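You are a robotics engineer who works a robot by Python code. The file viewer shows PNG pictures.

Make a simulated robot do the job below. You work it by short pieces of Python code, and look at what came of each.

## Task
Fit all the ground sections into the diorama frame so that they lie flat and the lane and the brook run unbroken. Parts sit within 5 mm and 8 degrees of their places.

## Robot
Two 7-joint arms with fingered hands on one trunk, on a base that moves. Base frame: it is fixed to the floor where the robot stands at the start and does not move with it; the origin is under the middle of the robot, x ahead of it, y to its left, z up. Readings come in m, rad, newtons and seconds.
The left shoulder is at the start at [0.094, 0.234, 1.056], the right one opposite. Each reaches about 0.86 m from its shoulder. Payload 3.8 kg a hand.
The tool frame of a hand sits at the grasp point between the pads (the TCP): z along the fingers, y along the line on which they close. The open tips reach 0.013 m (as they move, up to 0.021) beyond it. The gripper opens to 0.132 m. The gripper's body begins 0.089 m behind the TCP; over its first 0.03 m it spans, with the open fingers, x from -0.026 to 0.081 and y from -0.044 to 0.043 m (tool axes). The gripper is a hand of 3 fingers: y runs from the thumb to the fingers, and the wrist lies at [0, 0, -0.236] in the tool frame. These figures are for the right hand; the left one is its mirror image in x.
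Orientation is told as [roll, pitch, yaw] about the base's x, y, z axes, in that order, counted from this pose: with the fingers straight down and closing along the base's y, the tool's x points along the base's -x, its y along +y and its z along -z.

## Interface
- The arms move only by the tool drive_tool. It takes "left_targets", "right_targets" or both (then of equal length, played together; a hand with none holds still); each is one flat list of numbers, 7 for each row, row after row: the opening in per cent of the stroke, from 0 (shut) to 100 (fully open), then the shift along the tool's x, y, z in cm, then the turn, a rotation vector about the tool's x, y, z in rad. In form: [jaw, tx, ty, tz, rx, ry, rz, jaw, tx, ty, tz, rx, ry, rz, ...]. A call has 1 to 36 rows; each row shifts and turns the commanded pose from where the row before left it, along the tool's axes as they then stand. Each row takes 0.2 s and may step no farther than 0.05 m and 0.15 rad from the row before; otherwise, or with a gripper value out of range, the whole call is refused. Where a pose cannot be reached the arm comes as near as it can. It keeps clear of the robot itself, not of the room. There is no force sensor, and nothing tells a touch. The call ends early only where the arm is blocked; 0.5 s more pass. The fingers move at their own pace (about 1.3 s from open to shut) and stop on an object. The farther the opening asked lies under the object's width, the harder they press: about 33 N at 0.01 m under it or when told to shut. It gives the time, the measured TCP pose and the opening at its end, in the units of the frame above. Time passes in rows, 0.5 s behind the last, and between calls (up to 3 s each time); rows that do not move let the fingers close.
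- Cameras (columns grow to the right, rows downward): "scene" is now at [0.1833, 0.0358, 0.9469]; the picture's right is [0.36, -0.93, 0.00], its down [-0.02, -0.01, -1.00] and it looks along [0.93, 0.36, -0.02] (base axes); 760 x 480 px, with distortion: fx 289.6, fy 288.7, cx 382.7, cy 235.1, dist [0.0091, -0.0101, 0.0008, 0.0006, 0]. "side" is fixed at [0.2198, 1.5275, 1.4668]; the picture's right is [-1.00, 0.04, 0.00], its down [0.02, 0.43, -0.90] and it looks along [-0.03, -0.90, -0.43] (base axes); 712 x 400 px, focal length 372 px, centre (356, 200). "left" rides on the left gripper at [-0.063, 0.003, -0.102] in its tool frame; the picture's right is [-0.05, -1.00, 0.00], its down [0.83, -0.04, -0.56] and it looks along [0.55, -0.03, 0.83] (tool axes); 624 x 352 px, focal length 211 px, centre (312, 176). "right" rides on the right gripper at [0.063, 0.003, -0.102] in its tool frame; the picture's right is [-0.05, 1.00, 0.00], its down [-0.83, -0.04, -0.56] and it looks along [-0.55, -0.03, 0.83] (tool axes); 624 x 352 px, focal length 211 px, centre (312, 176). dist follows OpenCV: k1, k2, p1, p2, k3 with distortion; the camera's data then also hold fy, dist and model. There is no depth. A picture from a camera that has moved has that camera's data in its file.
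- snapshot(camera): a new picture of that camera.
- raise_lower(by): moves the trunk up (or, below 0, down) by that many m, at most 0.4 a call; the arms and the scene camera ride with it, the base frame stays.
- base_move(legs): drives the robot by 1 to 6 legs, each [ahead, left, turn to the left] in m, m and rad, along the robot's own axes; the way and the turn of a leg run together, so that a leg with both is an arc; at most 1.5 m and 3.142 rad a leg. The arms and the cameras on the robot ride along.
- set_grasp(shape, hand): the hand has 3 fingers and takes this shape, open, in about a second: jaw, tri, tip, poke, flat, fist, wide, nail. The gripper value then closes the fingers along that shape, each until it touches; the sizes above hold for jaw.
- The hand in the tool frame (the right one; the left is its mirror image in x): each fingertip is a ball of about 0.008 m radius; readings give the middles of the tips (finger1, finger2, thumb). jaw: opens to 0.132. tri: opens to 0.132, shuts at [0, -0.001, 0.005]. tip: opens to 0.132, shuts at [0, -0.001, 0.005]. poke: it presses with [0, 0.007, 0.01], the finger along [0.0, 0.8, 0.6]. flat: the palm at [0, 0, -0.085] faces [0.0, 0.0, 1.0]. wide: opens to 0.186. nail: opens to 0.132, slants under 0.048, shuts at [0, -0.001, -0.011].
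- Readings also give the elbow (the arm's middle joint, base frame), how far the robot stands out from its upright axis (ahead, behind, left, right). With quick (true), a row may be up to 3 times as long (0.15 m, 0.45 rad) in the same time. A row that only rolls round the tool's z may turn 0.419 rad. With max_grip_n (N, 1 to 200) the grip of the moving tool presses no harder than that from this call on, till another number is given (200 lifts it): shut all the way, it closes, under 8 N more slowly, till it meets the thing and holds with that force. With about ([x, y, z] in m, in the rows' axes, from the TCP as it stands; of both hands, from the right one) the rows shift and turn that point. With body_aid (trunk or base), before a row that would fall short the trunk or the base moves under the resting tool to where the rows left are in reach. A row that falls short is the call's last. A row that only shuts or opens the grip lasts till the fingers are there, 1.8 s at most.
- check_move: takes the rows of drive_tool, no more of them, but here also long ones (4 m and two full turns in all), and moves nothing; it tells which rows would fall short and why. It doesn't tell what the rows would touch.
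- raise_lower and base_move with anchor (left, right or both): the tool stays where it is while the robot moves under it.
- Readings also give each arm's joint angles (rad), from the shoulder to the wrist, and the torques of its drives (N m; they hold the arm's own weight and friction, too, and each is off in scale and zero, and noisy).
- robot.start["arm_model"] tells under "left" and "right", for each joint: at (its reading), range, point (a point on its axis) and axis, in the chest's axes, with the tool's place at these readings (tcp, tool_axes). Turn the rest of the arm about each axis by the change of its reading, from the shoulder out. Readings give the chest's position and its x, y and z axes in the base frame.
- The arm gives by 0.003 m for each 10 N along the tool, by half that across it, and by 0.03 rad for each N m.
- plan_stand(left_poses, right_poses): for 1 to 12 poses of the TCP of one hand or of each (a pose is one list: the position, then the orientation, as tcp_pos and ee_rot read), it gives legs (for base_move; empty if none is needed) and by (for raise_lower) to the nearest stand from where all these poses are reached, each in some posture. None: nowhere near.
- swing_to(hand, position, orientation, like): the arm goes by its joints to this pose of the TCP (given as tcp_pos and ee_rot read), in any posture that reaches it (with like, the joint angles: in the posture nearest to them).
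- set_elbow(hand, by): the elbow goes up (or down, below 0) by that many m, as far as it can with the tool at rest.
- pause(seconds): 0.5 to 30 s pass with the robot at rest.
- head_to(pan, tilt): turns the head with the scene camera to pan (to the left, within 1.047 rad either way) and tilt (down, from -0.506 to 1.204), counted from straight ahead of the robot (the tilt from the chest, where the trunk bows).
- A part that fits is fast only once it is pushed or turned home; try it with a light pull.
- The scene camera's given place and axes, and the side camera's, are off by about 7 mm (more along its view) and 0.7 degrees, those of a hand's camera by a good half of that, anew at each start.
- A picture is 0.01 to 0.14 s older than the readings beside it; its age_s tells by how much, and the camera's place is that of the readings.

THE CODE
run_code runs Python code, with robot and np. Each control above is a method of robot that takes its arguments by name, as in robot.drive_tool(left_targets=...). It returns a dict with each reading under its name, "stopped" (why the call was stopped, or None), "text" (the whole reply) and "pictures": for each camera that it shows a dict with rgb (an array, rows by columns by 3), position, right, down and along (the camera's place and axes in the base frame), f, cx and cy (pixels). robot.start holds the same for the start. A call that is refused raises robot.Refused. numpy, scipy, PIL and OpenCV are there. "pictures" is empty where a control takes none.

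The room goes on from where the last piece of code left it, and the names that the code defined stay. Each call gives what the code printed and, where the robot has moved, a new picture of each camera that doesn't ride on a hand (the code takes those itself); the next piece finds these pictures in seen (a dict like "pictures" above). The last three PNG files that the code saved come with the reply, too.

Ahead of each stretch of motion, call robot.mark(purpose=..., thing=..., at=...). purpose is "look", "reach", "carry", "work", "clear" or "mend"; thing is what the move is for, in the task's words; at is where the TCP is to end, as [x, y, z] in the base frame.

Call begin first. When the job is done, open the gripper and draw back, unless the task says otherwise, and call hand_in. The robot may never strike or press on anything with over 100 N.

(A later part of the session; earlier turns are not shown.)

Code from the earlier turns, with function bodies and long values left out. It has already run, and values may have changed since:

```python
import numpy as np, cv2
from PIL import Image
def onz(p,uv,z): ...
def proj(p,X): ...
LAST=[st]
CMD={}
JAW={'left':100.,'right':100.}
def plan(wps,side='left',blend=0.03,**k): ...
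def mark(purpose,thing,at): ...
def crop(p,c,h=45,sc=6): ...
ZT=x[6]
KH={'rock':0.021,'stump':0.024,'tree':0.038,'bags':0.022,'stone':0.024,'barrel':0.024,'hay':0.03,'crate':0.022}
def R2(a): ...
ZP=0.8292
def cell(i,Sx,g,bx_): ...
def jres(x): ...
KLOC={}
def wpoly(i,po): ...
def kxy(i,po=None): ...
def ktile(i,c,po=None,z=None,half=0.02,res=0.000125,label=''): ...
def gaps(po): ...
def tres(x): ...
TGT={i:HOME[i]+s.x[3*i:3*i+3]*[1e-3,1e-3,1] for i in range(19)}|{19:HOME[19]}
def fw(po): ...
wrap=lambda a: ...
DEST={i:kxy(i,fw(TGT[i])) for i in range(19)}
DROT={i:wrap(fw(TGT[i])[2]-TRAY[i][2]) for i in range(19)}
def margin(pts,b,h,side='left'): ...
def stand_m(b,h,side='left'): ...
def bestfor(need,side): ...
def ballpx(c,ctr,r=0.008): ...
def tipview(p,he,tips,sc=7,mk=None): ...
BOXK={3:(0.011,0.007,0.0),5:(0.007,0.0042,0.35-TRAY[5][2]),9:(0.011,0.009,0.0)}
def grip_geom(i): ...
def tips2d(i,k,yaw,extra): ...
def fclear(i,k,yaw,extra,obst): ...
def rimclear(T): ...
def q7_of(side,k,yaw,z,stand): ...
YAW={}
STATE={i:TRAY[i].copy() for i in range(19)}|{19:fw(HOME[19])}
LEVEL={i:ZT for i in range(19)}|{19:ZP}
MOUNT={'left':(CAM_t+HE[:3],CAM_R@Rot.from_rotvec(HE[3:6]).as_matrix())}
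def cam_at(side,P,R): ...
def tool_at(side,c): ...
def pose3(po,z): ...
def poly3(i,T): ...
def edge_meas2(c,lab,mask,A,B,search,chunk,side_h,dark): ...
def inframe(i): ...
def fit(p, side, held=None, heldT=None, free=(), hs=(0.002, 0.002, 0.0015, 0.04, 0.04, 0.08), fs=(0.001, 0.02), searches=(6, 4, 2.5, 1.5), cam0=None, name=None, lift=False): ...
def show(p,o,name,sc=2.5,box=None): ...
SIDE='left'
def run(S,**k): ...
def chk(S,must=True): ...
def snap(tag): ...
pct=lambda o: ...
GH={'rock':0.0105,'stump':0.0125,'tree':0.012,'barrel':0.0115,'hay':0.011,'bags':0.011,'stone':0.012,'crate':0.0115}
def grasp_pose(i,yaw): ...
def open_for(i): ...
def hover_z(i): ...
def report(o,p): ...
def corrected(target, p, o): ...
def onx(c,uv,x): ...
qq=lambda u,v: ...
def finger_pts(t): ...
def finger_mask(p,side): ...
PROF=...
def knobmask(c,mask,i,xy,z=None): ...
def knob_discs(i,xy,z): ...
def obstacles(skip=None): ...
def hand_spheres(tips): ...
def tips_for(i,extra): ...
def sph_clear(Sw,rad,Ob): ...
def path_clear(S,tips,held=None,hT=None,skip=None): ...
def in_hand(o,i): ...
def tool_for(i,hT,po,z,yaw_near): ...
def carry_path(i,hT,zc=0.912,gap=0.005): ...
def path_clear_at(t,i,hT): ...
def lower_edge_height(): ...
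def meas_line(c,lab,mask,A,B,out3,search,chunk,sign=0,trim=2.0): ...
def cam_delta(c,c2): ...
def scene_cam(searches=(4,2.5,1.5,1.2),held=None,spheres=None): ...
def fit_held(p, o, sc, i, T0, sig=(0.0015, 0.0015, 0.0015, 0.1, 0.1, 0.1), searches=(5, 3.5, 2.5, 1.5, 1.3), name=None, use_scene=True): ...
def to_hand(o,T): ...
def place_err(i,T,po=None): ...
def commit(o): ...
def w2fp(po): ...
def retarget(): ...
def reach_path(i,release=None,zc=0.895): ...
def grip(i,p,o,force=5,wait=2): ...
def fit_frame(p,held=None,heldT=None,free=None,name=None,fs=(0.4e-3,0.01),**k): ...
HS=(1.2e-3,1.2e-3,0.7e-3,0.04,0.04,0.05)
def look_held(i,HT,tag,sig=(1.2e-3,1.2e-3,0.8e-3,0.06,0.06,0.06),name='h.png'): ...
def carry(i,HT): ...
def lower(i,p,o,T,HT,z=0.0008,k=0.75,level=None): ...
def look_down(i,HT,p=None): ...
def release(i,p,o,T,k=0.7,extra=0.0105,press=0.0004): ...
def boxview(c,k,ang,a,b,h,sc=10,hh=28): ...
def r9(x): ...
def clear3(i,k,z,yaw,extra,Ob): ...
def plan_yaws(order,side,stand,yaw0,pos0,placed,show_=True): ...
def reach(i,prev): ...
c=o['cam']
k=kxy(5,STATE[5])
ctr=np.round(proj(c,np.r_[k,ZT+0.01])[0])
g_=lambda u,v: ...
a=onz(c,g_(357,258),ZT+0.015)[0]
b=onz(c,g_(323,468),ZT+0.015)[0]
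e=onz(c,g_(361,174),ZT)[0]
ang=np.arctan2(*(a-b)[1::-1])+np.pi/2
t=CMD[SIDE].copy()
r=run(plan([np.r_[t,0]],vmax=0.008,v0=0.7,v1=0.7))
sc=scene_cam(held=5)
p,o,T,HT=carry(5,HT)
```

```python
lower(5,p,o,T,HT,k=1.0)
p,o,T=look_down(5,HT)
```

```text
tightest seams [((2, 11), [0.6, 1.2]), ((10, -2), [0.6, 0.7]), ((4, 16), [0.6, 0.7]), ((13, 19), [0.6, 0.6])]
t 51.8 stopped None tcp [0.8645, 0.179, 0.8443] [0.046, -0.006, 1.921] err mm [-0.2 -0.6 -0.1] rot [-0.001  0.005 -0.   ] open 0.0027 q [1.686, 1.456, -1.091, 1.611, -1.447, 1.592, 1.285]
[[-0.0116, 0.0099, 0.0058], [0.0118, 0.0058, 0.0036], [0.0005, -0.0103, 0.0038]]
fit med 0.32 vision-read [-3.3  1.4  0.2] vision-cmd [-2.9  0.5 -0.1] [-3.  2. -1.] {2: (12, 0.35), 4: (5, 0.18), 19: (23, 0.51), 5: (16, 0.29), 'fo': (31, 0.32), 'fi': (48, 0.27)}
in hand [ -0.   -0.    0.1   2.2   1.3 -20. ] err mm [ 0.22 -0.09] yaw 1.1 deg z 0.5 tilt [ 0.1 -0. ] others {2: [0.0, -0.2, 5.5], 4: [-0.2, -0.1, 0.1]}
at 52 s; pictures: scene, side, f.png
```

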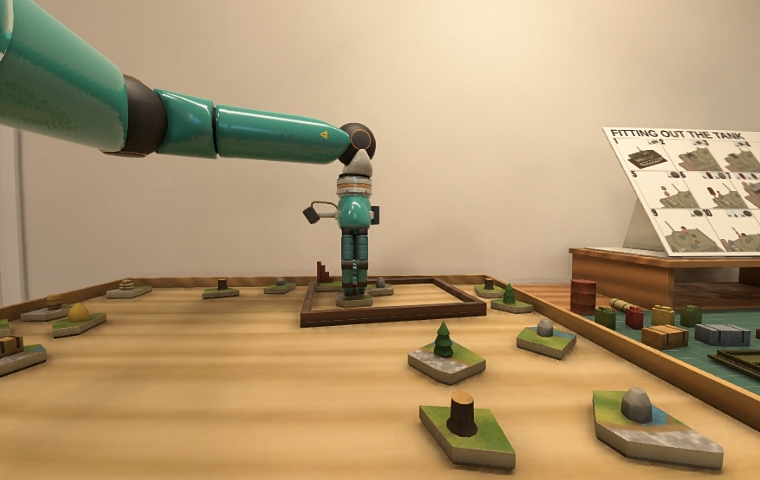

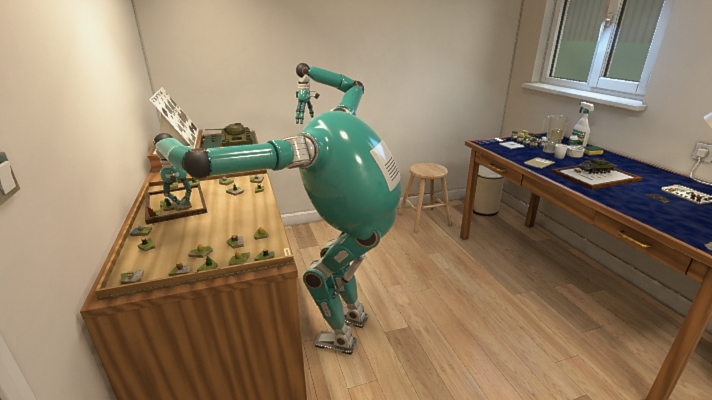

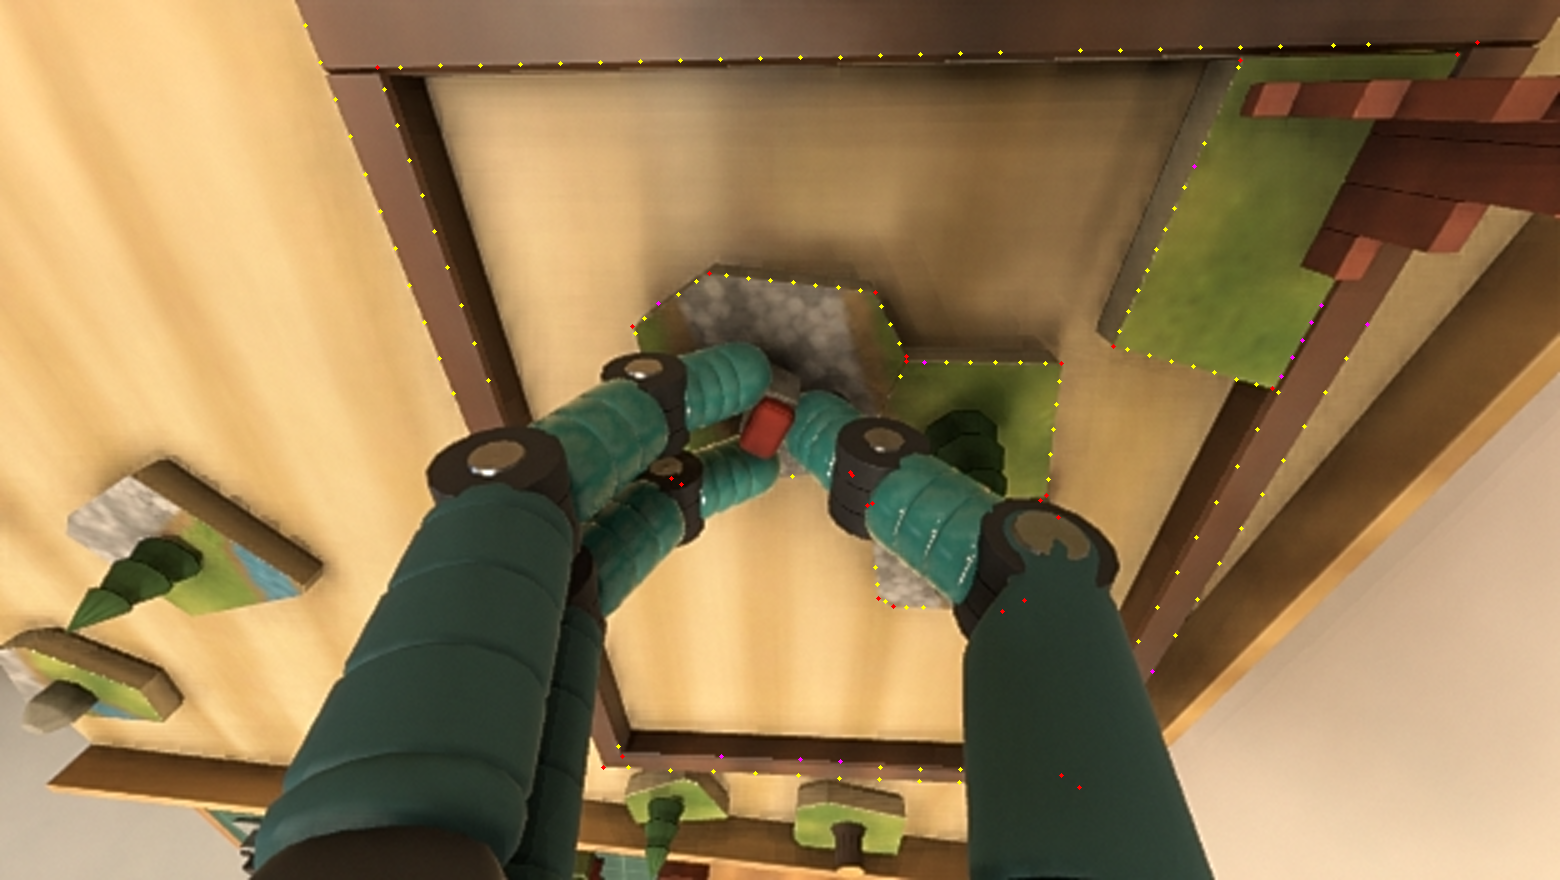

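```python
def release(i,p,o,T,k=0.7,extra=0.0105,press=0.0004):
    commit(o); mid=T[0]-0.005*T[1][:,2]; po=fw(TGT[i]); e=po[:2]-mid[:2]; t=CMD[SIDE].copy(); yaw=np.arctan2(T[1][1,0],T[1][0,0]); dy=wrap(po[2]-yaw)
    e=k*e if np.linalg.norm(e)>0.0004 else 0*e; dy=k*dy if abs(dy)>0.012 else 0
    t[:2]+=e+(R2(dy)-np.eye(2))@(o['P'][:2]-mid[:2]); t[5]+=dy
    t[2]-=np.clip(T[0][2]-ZP+press,0,0.002); j=pct(max(LAST[0][SIDE+'_opening'],0.006)+extra)
    r=run(np.array([np.r_[t,0]])) if False else None
    mark('clear','ground section',t+[0,0,0.05,0,0,0])
    r=run(np.array([np.r_[t,0],np.r_[t,j]])); print(r[SIDE+'_fingertips'])
    STATE[i]=np.r_[mid[:2]+e,yaw+dy]; LEVEL[i]=ZP
    p=snap('rel%d'%i); o=fit_frame(p,name='r.png',fs=(0.6e-3,0.015),searches=(4,2.5,1.5)); report(o,p); print('rest',place_err(i,o['Ts'][i])); commit(o); retarget(); return p,o
p,o=release(5,p,o,T)
MOUNT['left']=(MOUNT['left'][0]+np.array([-0.001,0.0004,0]),MOUNT['left'][1]); OFFS=np.array([-0.0021,-0.001,0.0])
i=16; p,o=reach(16,5)
```

```text
t 53.5 stopped None tcp [0.8646, 0.1795, 0.8439] [0.045, -0.007, 1.911] err mm [-0.1 -0.1  0.4] rot [0.    0.004 0.002] open 0.0199 q [1.684, 1.456, -1.091, 1.611, -1.449, 1.592, 1.278]
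[[-0.0121, 0.0169, 0.0054], [0.0118, 0.0164, 0.0053], [0.0007, -0.02, 0.0045]]
fit med 0.32 vision-read [-2.3  1.1 -0.6] vision-cmd [-3.   0.4 -0.1] [-2.  1.  3.] {2: (14, 0.56), 4: (8, 0.4), 19: (23, 0.66), 5: (17, 0.33), 'fo': (30, 0.37), 'fi': (47, 0.19)}
rest err mm [ 0.89 -0.25] yaw 1.6 deg z 0.0 tilt [0. 0.]
tightest seams [((2, 4), [0.2, 2.1]), ((5, 13), [0.4, 0.8]), ((13, 19), [0.4, 0.5]), ((2, 5), [0.4, 0.4])]
reach rows 9 z 0.919 clear 3.8
t 55.8 stopped None tcp [0.6936, 0.031, 0.8752] [0.001, -0.004, 2.374] err mm [-2.  -1.5 -0.1] rot [ 0.002  0.004 -0.003] open 0.0258 q [1.897, 1.227, -1.108, 2.135, -1.412, 1.646, 2.527]
fit med 0.55 vision-read [-0.8  2.1  0.1] vision-cmd [-2.9 -0.   0.1] [-1.  3. -3.] {2: (5, 0.66), 4: (13, 0.78), 5: (16, 0.53), 14: (6, 0.82), 15: (13, 1.23), 16: (20, 0.58), 17: (11, 0.69), 18: (25, 0.58), 'fo': (31, 0.24), 'fi': (22, 0.53)}
section off by [-0.1 -0.1 -5. ]
at 56 s; pictures: scene, side, r.png, f.png, k.png
```

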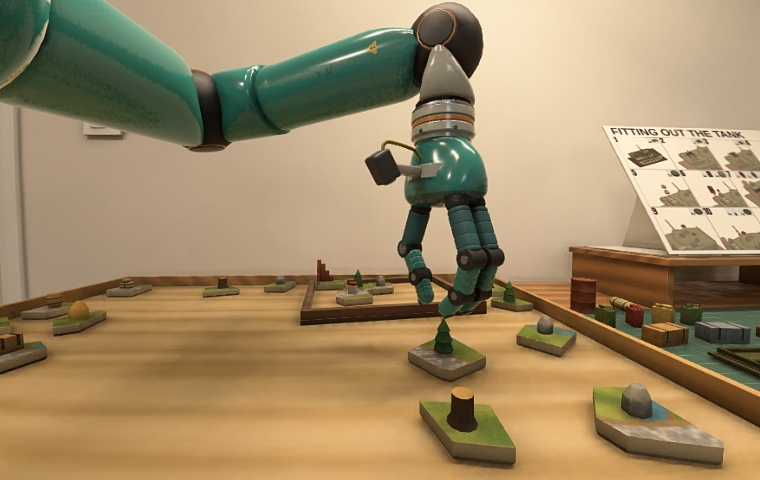

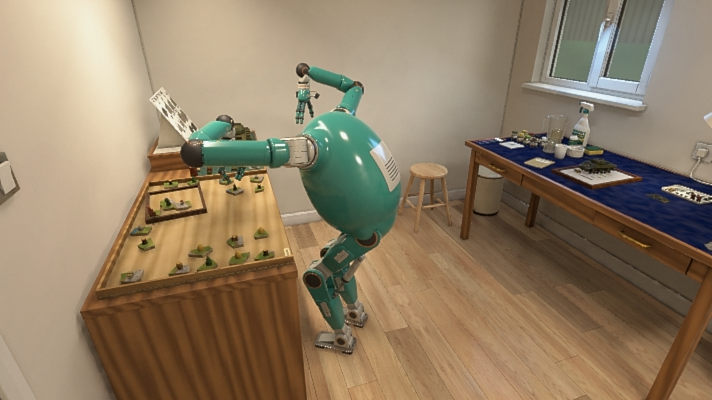

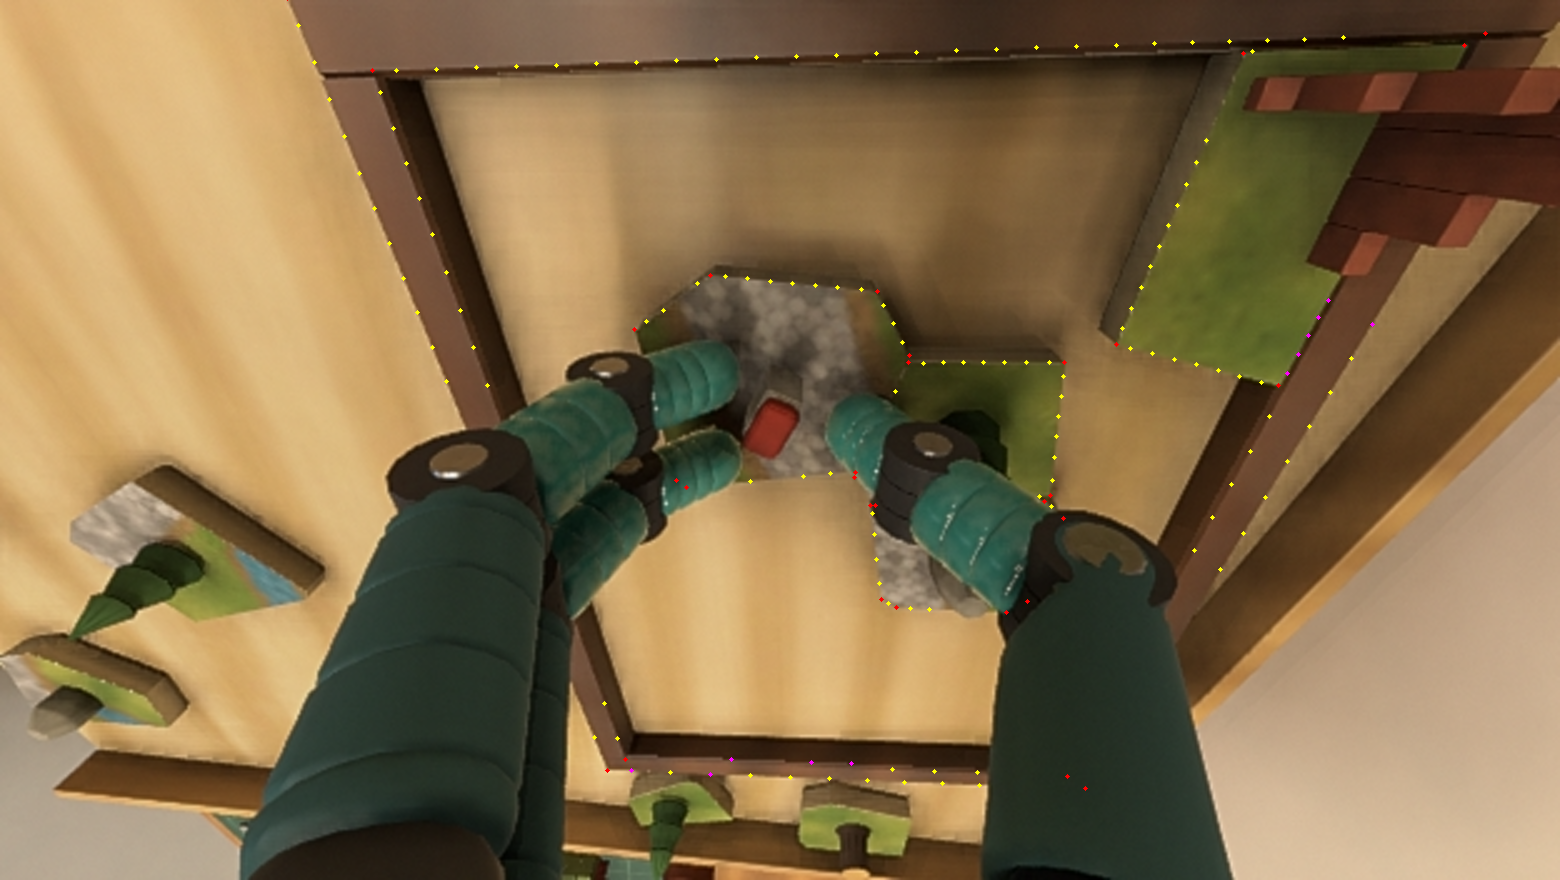

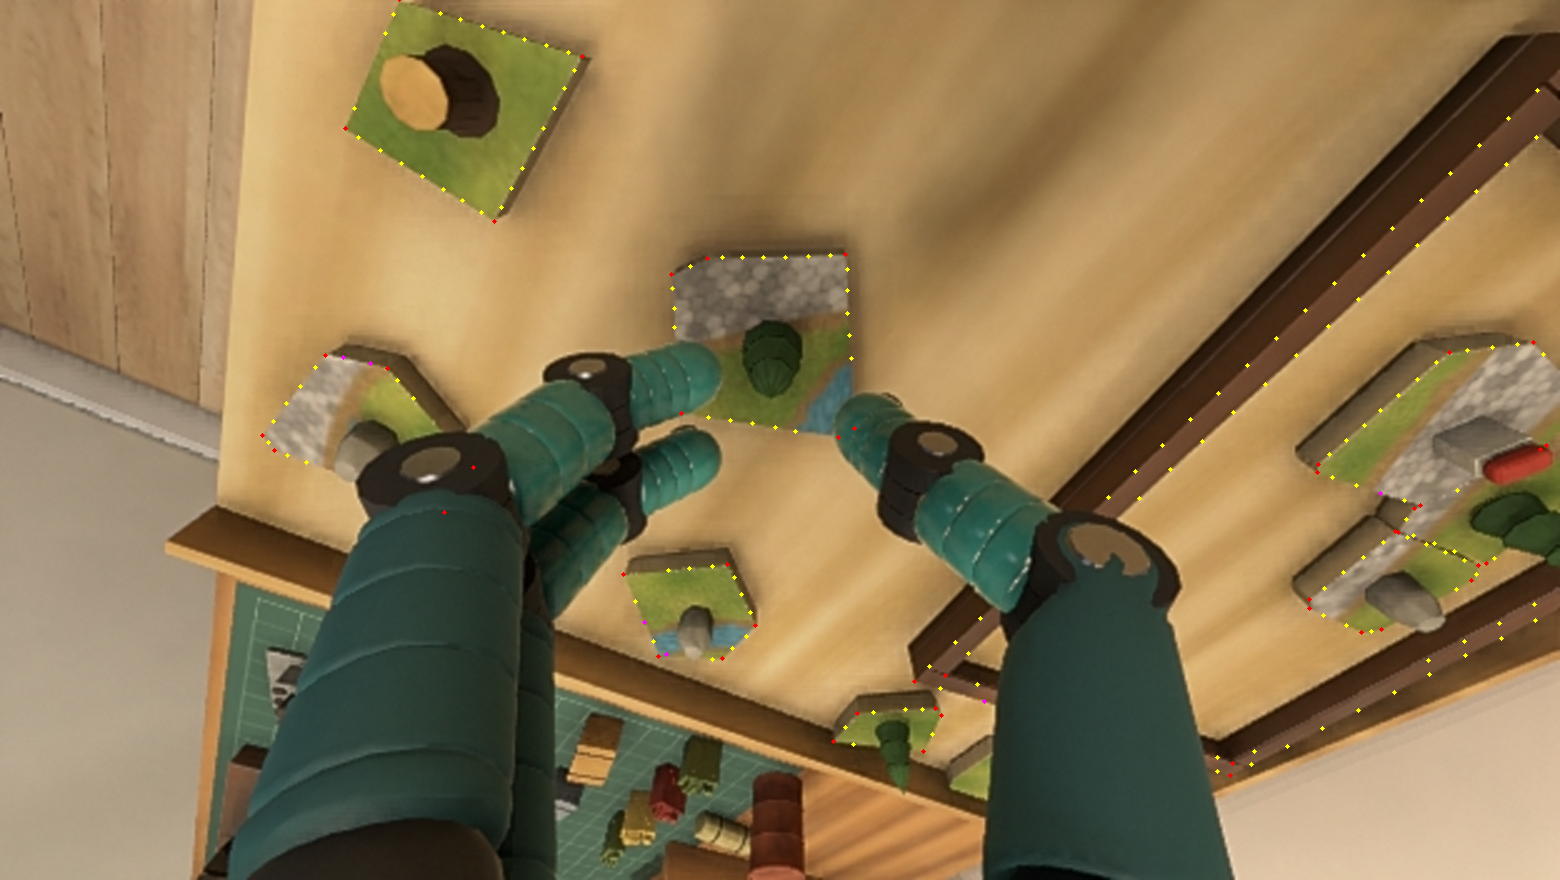

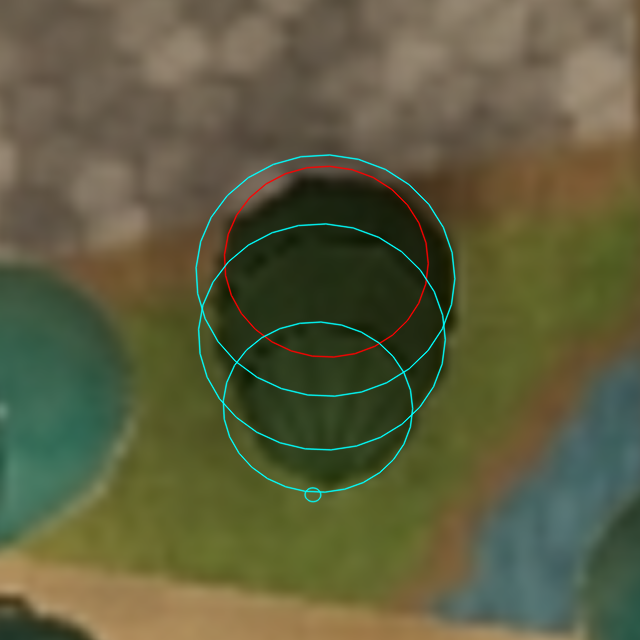

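```python
def nudge(i,o,du,dv,h=0.01):
    c=o['cam']; k=kxy(i,STATE[i]); uv=proj(c,np.r_[k,ZT+h])[0]+np.array([du,dv])/10; k2=onz(c,uv,ZT+h)[0,:2]; KLOC[i]=R2(-STATE[i][2])@(k2-STATE[i][:2]); print('handle shift',((k2-k)*1e3).round(1))
def reach_path(i,release=None,zc=0.895):
    g=grasp_pose(i,YAW[i]-DROT[i]); hv=g.copy(); hv[2]=hover_z(i); hv[:3]-=OFFS; j0=JAW[SIDE]; j1=open_for(i); a=CMD[SIDE].copy(); tips=LAST[0][SIDE+'_fingertips']
    c0=path_clear(np.array([np.r_[a+[0,0,0.03,0,0,0],0]]),tips,skip=release)[0]
    while True:
        a[2]=zc; a[3:5]=CMD[SIDE][3:5]*0.7; b=hv.copy(); b[2]=zc; zs,x0=CMD[SIDE][2],a[:2].copy()
        vz=lambda D:0.02+0.6*(np.abs(D[:,2]-zs)+np.linalg.norm(D[:,:2]-x0,axis=1))
        S=plan([np.r_[a,j0],np.r_[b,j1],np.r_[hv,j1]],side=SIDE,blend=[0.028,0.03],vz=vz,v0=0.6,acc=0.5)
        k=int(np.argmax(S[:,2]>zc-0.004)); S[:k+1,6]=j0; S[k+1:,6]=j1
        cf,_=path_clear(S,tips,skip=release)
        if cf>min(0.005,c0-0.0005) or zc>0.915: break
        zc+=0.006
    print('reach rows',len(S),'z',round(zc,3),'clear',round(cf*1e3,1)); return S,g
def pick_and_carry(i,p,o):
    p,o,HT=grip(i,p,o,5,1)
    kt=HT[0]+HT[1]@np.r_[KLOC[i],0]; tips=np.array(LAST[0][SIDE+'_fingertips'])
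    if o['stats'].get(i,(0,9))[0]<7 or o['stats'][i][1]>1.2 or abs(o['x'][14])>0.2 or abs(tips[0,1]-tips[1,1])>0.0065 or abs(kt[0])>0.003:
        Image.fromarray(crop(p,(310,155),60,7)).save('z.png'); print('CHECK THE GRIP'); return p,o,None,HT
    return carry(i,HT)
nudge(16,o,9,3)
p,o,T,HT=pick_and_carry(16,p,o)
```

```text
handle shift [0.6 0.3]
t 58.1 stopped None tcp [0.6956, 0.031, 0.8379] [0.003, -0.004, 2.383] err mm [-1.3 -0.8  0.2] rot [-0.001  0.008  0.004] open 0.0069 q [1.834, 1.211, -1.162, 2.142, -1.501, 1.58, 2.532]
[[-0.0116, 0.0118, 0.005], [0.0117, 0.0131, 0.0048], [0.0002, -0.0119, 0.0043]]
fit med 0.50 vision-read [-1.1  1.3  0.2] vision-cmd [-2.1  0.1  0.5] [-3.  6.  4.] {2: (3, 1.3), 4: (11, 0.8), 5: (12, 0.89), 14: (6, 1.03), 15: (11, 1.32), 16: (17, 0.4), 17: (20, 0.61), 18: (24, 0.43), 'fo': (25, 0.3), 'fi': (24, 0.33)}
moved [ -0.   -0.2 -17.1] handle in tool [-0.3  3.2 16.9]
carry rows 17 z 0.912 clear 27.7 13.0
t 62.0 stopped None tcp [0.889, 0.1268, 0.8648] [0.005, 0.0, 0.534] err mm [-0.1 -0.1  1.7] rot [0.001 0.002 0.004] open 0.0065 q [1.77, 1.293, -1.051, 1.494, -1.532, 1.682, -0.049]
[[-0.0123, 0.0113, 0.0051], [0.0117, 0.0131, 0.0048], [0.0002, -0.0119, 0.0043]]
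fit med 0.27 vision-read [-1.8 -0.4 -0.3] vision-cmd [-2.2 -0.3  0.9] [-1.  3.  3.] {2: (30, 0.35), 4: (32, 0.47), 5: (12, 0.16), 16: (16, 0.15), 'fo': (38, 0.15), 'fi': (36, 0.31)}
held d [ -0.3  -0.   -0.   49.  -28.2  -8.9   0.   -0.1   0.1] sd [0.1 0.2 0.4 9.5 9.2 4.5] n [24, 11] med [0.22, 0.26] tilt deg [-1.5 -2.7]
err mm [0.66 1.33] yaw -0.4 deg z 17.8 tilt [-1.5 -2.7]
at 62 s; pictures: scene, side, f.png, h.png
```

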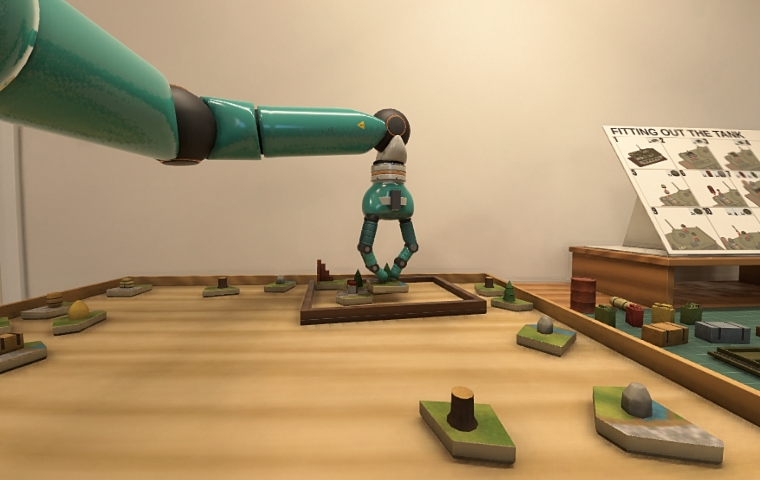

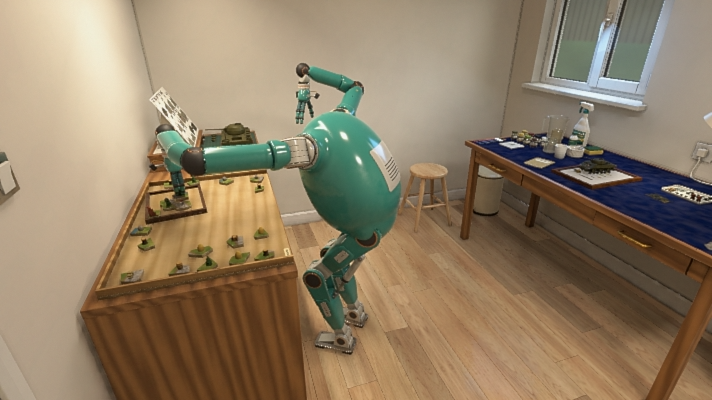

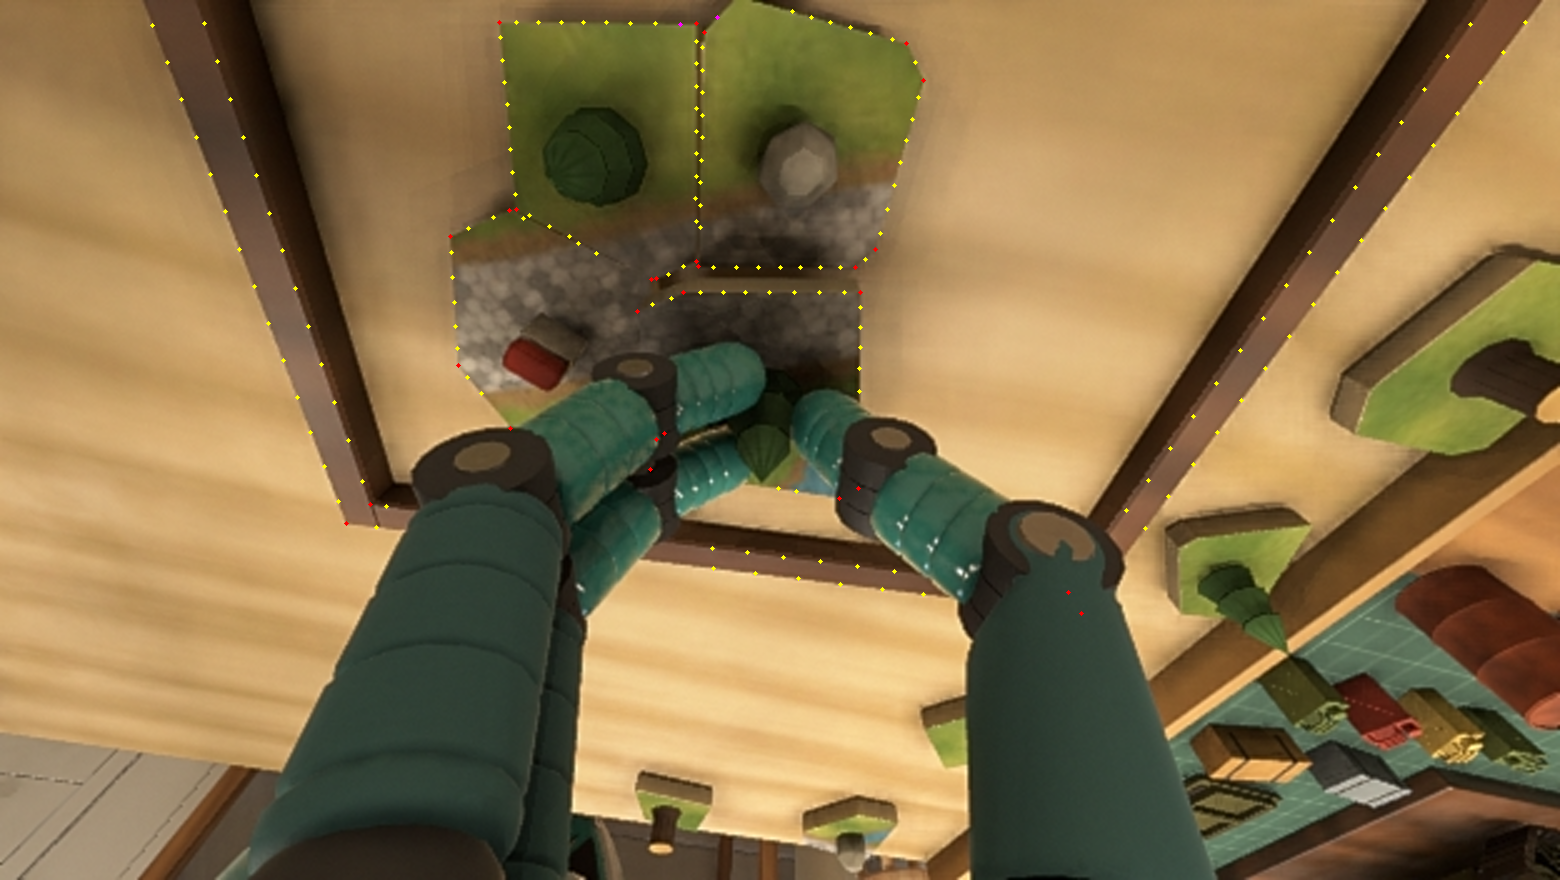

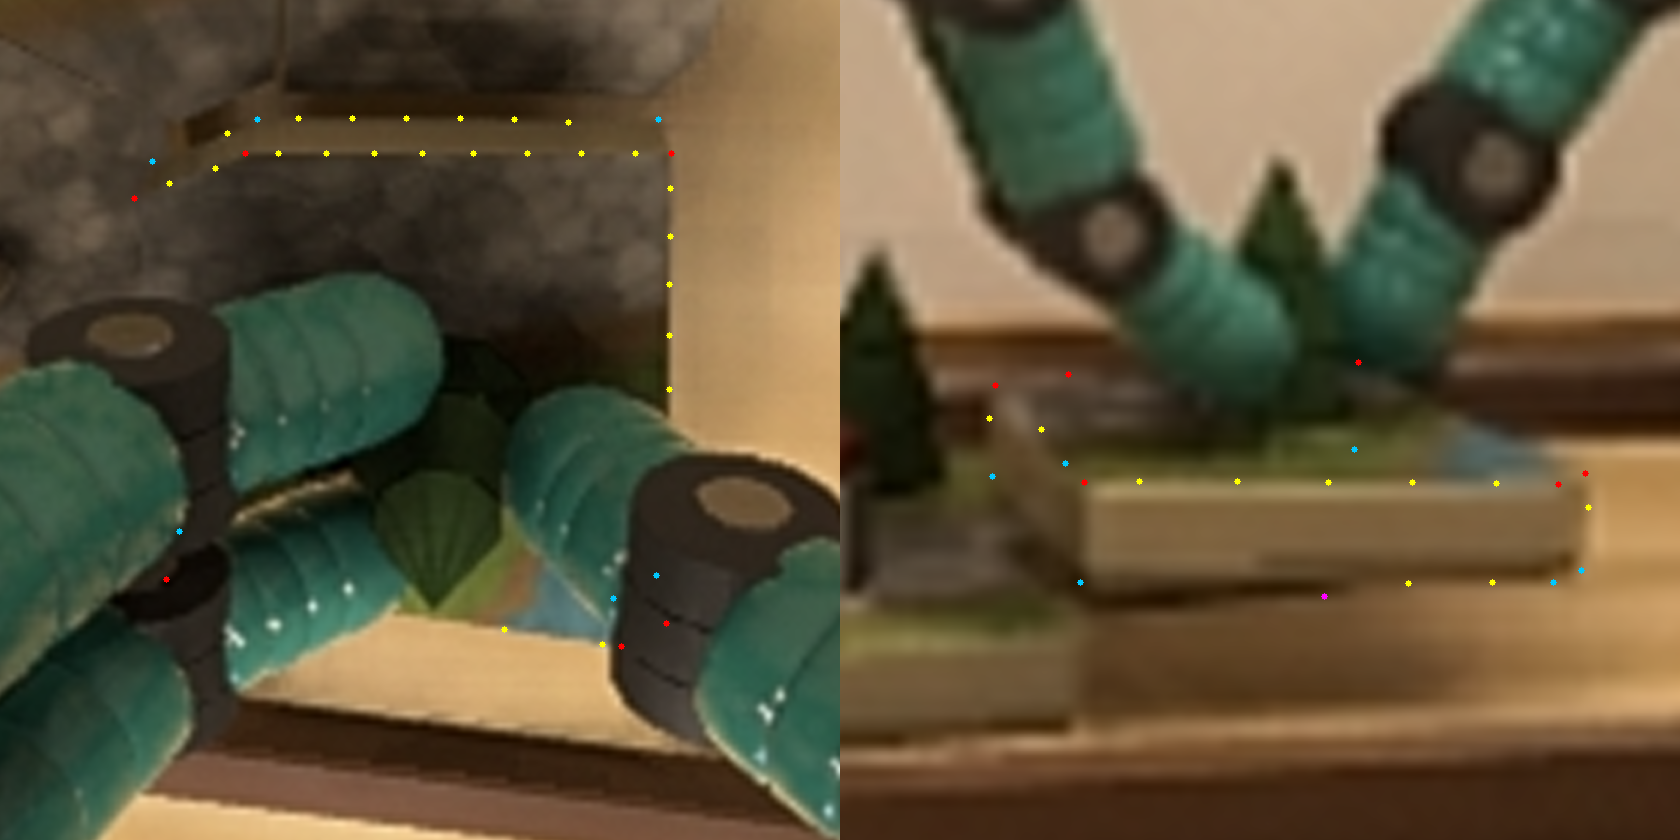

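```python
def set_down(i,p,o,T,HT,k=0.9,level=None):
    lower(i,p,o,T,HT,k=k,level=level)
    p,o,T=look_down(i,HT); mid=T[0]-0.005*T[1][:,2]
    if abs(T[0][2]-ZP)>0.0016 or np.linalg.norm(mid[:2]-fw(TGT[i])[:2])>0.0016 or np.abs(o['x'][6:9]).max()>0.0009 or o['stats'].get(i,(0,9))[0]<7 or o['stats'][i][1]>1.0:
        print('CHECK THE SEAT'); return p,o,T,False
    p,o=release(i,p,o,T); return p,o,T,True
p,o,T,ok_=set_down(16,p,o,T,HT)
if ok_: i=17; p,o=reach(17,16)
```

```text
tightest seams [((2, 11), [0.4, 1.0]), ((13, 19), [0.4, 0.5]), ((5, 13), [0.5, 0.8]), ((5, 16), [0.5, 1.6])]
t 63.2 stopped None tcp [0.8888, 0.1265, 0.8475] [-0.024, 0.05, 0.54] err mm [-0.9 -0.3  1.4] rot [-0.001  0.005  0.001] open 0.0065 q [1.724, 1.295, -1.038, 1.473, -1.504, 1.634, -0.077]
[[-0.0123, 0.0113, 0.0051], [0.0117, 0.0131, 0.0048], [0.0002, -0.0119, 0.0043]]
fit med 0.24 vision-read [-0.5 -0.4  0.2] vision-cmd [-1.9 -0.8  1.1] [0. 6. 0.] {2: (23, 0.14), 4: (32, 0.35), 5: (17, 0.2), 16: (17, 0.2), 'fo': (39, 0.12), 'fi': (39, 0.34)}
in hand [ 0.  -0.   0.1  0.8 -1.5  0.7] err mm [-0.   -0.43] yaw -0.2 deg z 1.0 tilt [ 0.1 -0.1] others {}
t 64.3 stopped None tcp [0.8891, 0.1264, 0.8453] [-0.024, 0.05, 0.54] err mm [-0.5 -0.7  0.6] rot [-0.001  0.005  0.001] open 0.0152 q [1.723, 1.295, -1.038, 1.471, -1.506, 1.632, -0.077]
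[[-0.0115, 0.0156, 0.0054], [0.0121, 0.0168, 0.0065], [0.0001, -0.0166, 0.005]]
fit med 0.30 vision-read [-0.6  0.2 -0. ] vision-cmd [-1.7 -1.1  0.6] [0. 7. 0.] {2: (23, 0.2), 4: (30, 0.36), 5: (15, 0.22), 16: (15, 0.47), 'fo': (39, 0.2), 'fi': (41, 0.32)}
rest err mm [-0.03 -0.62] yaw -0.3 deg z 0.0 tilt [0. 0.]
tightest seams [((2, 4), [0.3, 1.7]), ((2, 11), [0.4, 1.1]), ((13, 19), [0.4, 0.5]), ((5, 13), [0.5, 0.8])]
reach rows 11 z 0.895 clear 10.9
t 67.0 stopped None tcp [0.6313, -0.1006, 0.8634] [0.0, -0.003, 1.671] err mm [-0.8 -0.7  1.1] rot [0.003 0.    0.   ] open 0.0274 q [2.009, 0.768, -1.182, 1.95, -1.492, 1.665, 2.098]
fit med 0.37 vision-read [-1.1  0.9 -0.4] vision-cmd [-1.5  0.4  0.7] [4. 3. 2.] {15: (25, 0.2), 17: (18, 0.45)}
section off by [-0.6  0.2 -1.3]
at 67 s; pictures: scene, side, r.png, f.png, k.png
```

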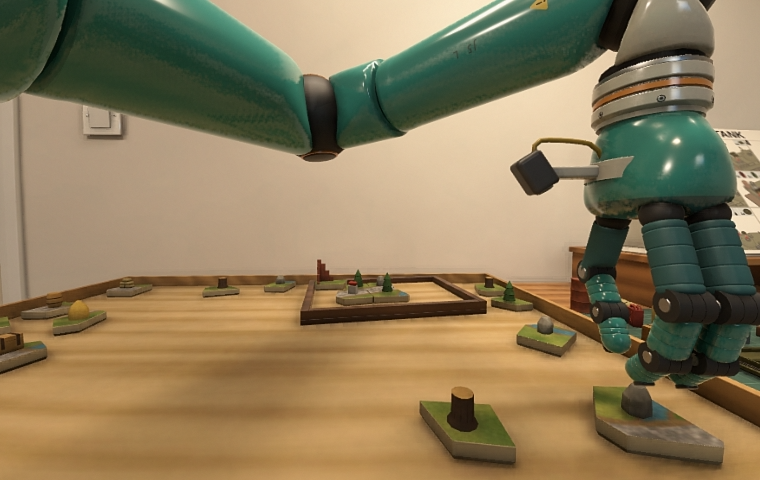

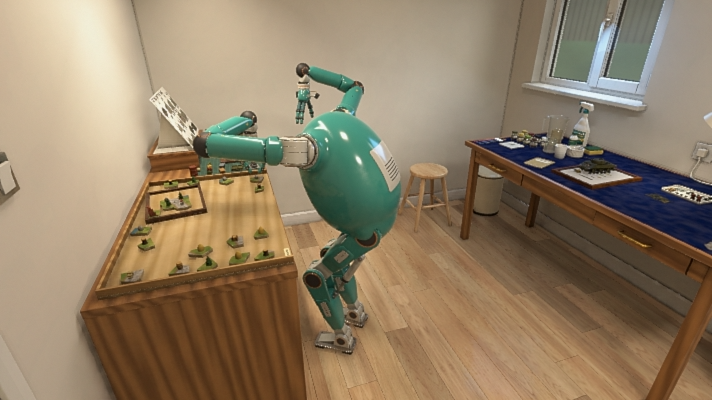

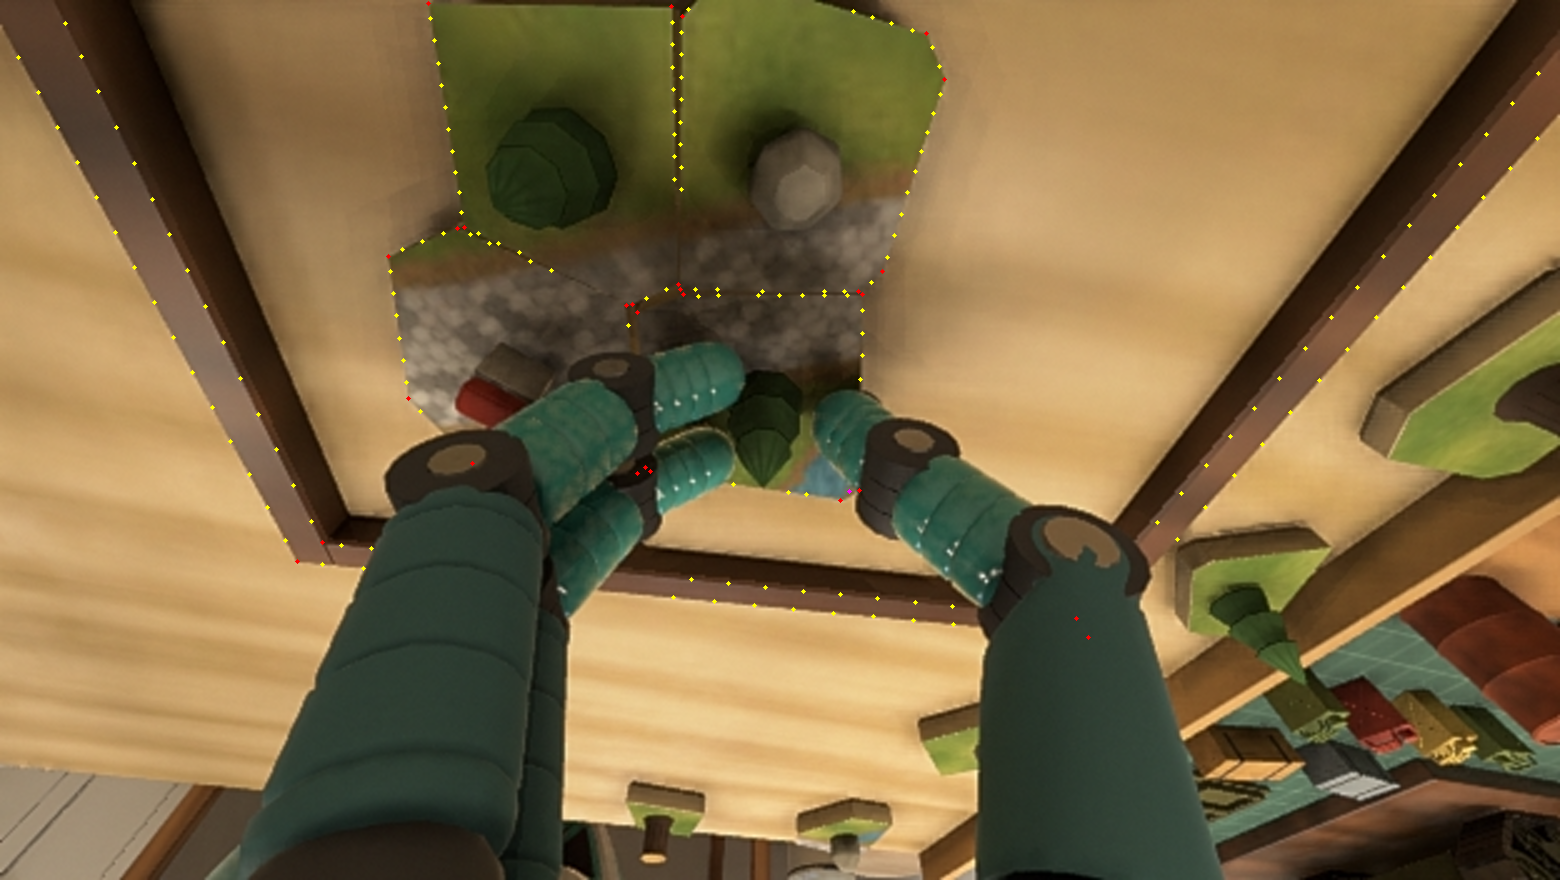

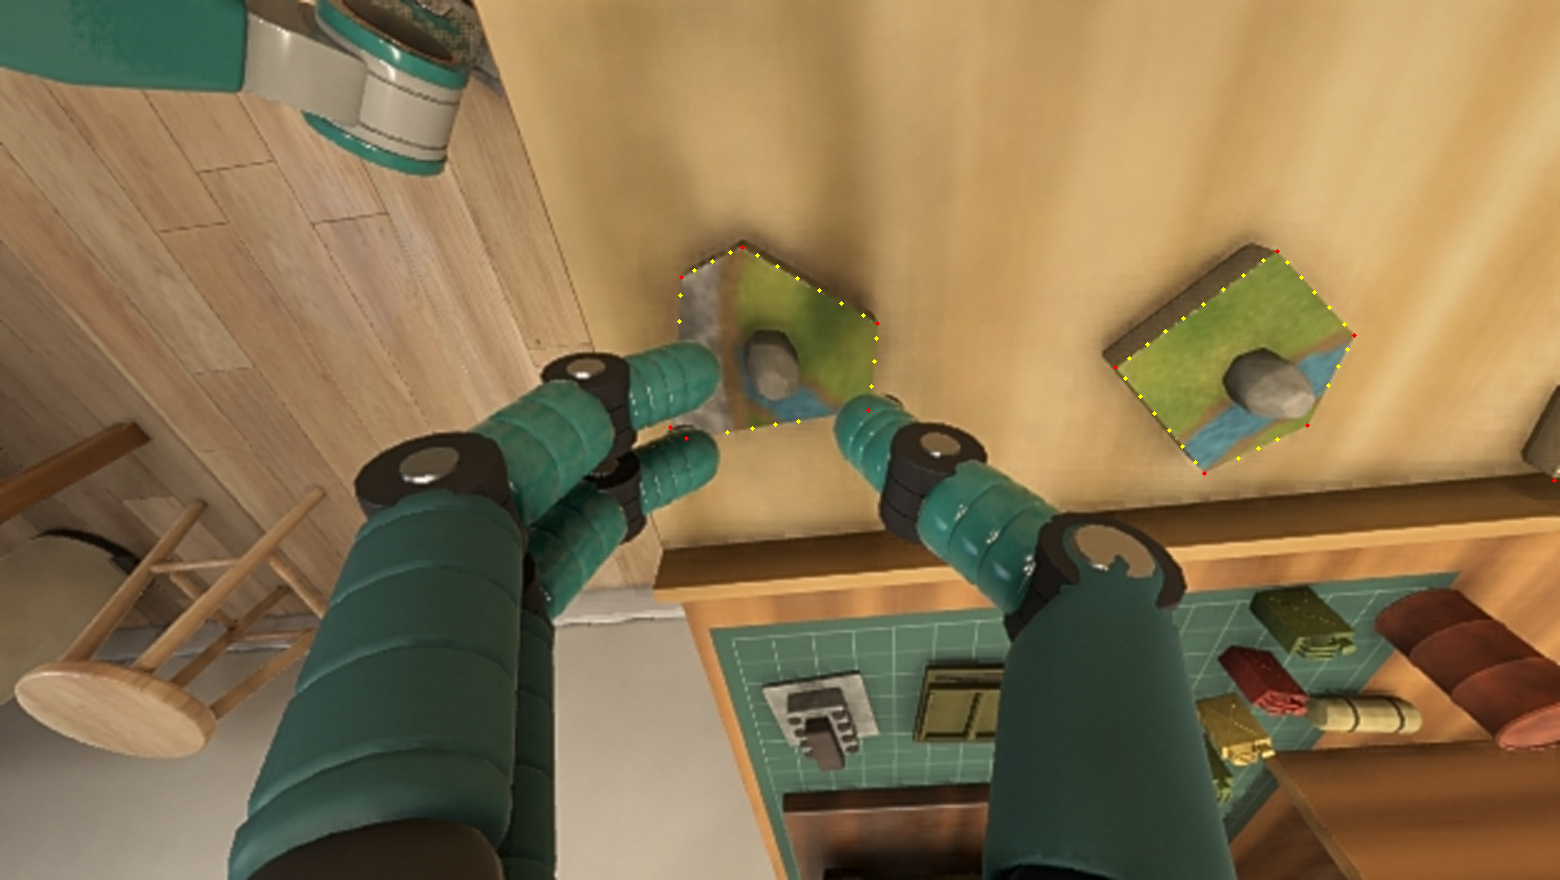

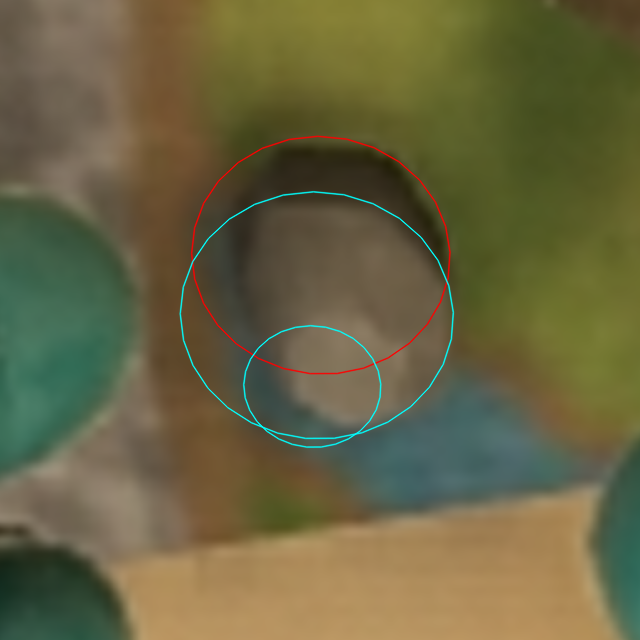

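```python
OFFS=np.array([-0.002,-0.0006,0.0006]); GH['rock']=0.010
nudge(17,o,24,-4)
p,o,T,HT=pick_and_carry(17,p,o)
```

```text
handle shift [1.6 0.6]
t 69.3 stopped None tcp [0.6318, -0.1015, 0.837] [0.0, -0.001, 1.669] err mm [-0.8 -1.   2. ] rot [0.005 0.003 0.   ] open 0.0078 q [1.963, 0.757, -1.213, 1.955, -1.548, 1.632, 2.094]
[[-0.0119, 0.0133, 0.0059], [0.012, 0.0074, 0.0058], [0.0004, -0.0144, 0.0042]]
fit med 0.31 vision-read [-0.7  1.6 -0.3] vision-cmd [-1.7  0.2  1.3] [7. 4. 2.] {15: (27, 0.31), 17: (15, 0.31)}
moved [  0.4   0.5 -90.1] handle in tool [-0.3  1.7 15. ]
carry rows 24 z 0.912 clear 22.1 15.8
t 74.6 stopped None tcp [0.9084, 0.0863, 0.861] [0.004, -0.001, -1.044] err mm [-1.6 -0.1  0.4] rot [ 0.004 -0.001  0.003] open 0.0083 q [1.792, 1.141, -1.025, 1.342, -1.609, 1.712, -1.642]
[[-0.0121, 0.012, 0.0053], [0.012, 0.0074, 0.0058], [0.0002, -0.0129, 0.0043]]
fit med 0.23 vision-read [-0.8  0.4  0. ] vision-cmd [-2.8  0.   0.1] [ 6. -1.  3.] {2: (2, 0.42), 5: (9, 0.1), 16: (5, 0.53), 17: (15, 0.22), 'fo': (40, 0.23), 'fi': (40, 0.25)}
held d [  0.5   0.   -0.1 -16.1  31.4 -23.2  -0.   -0.1  -0.1] sd [ 0.1  0.1  0.3 10.1 11.5  5.3] n [23, 7] med [0.23, 0.52] tilt deg [1.8 0.6]
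err mm [-0.5   0.74] yaw -1.2 deg z 16.4 tilt [1.8 0.6]
at 75 s; pictures: scene, side, f.png, h.png
```

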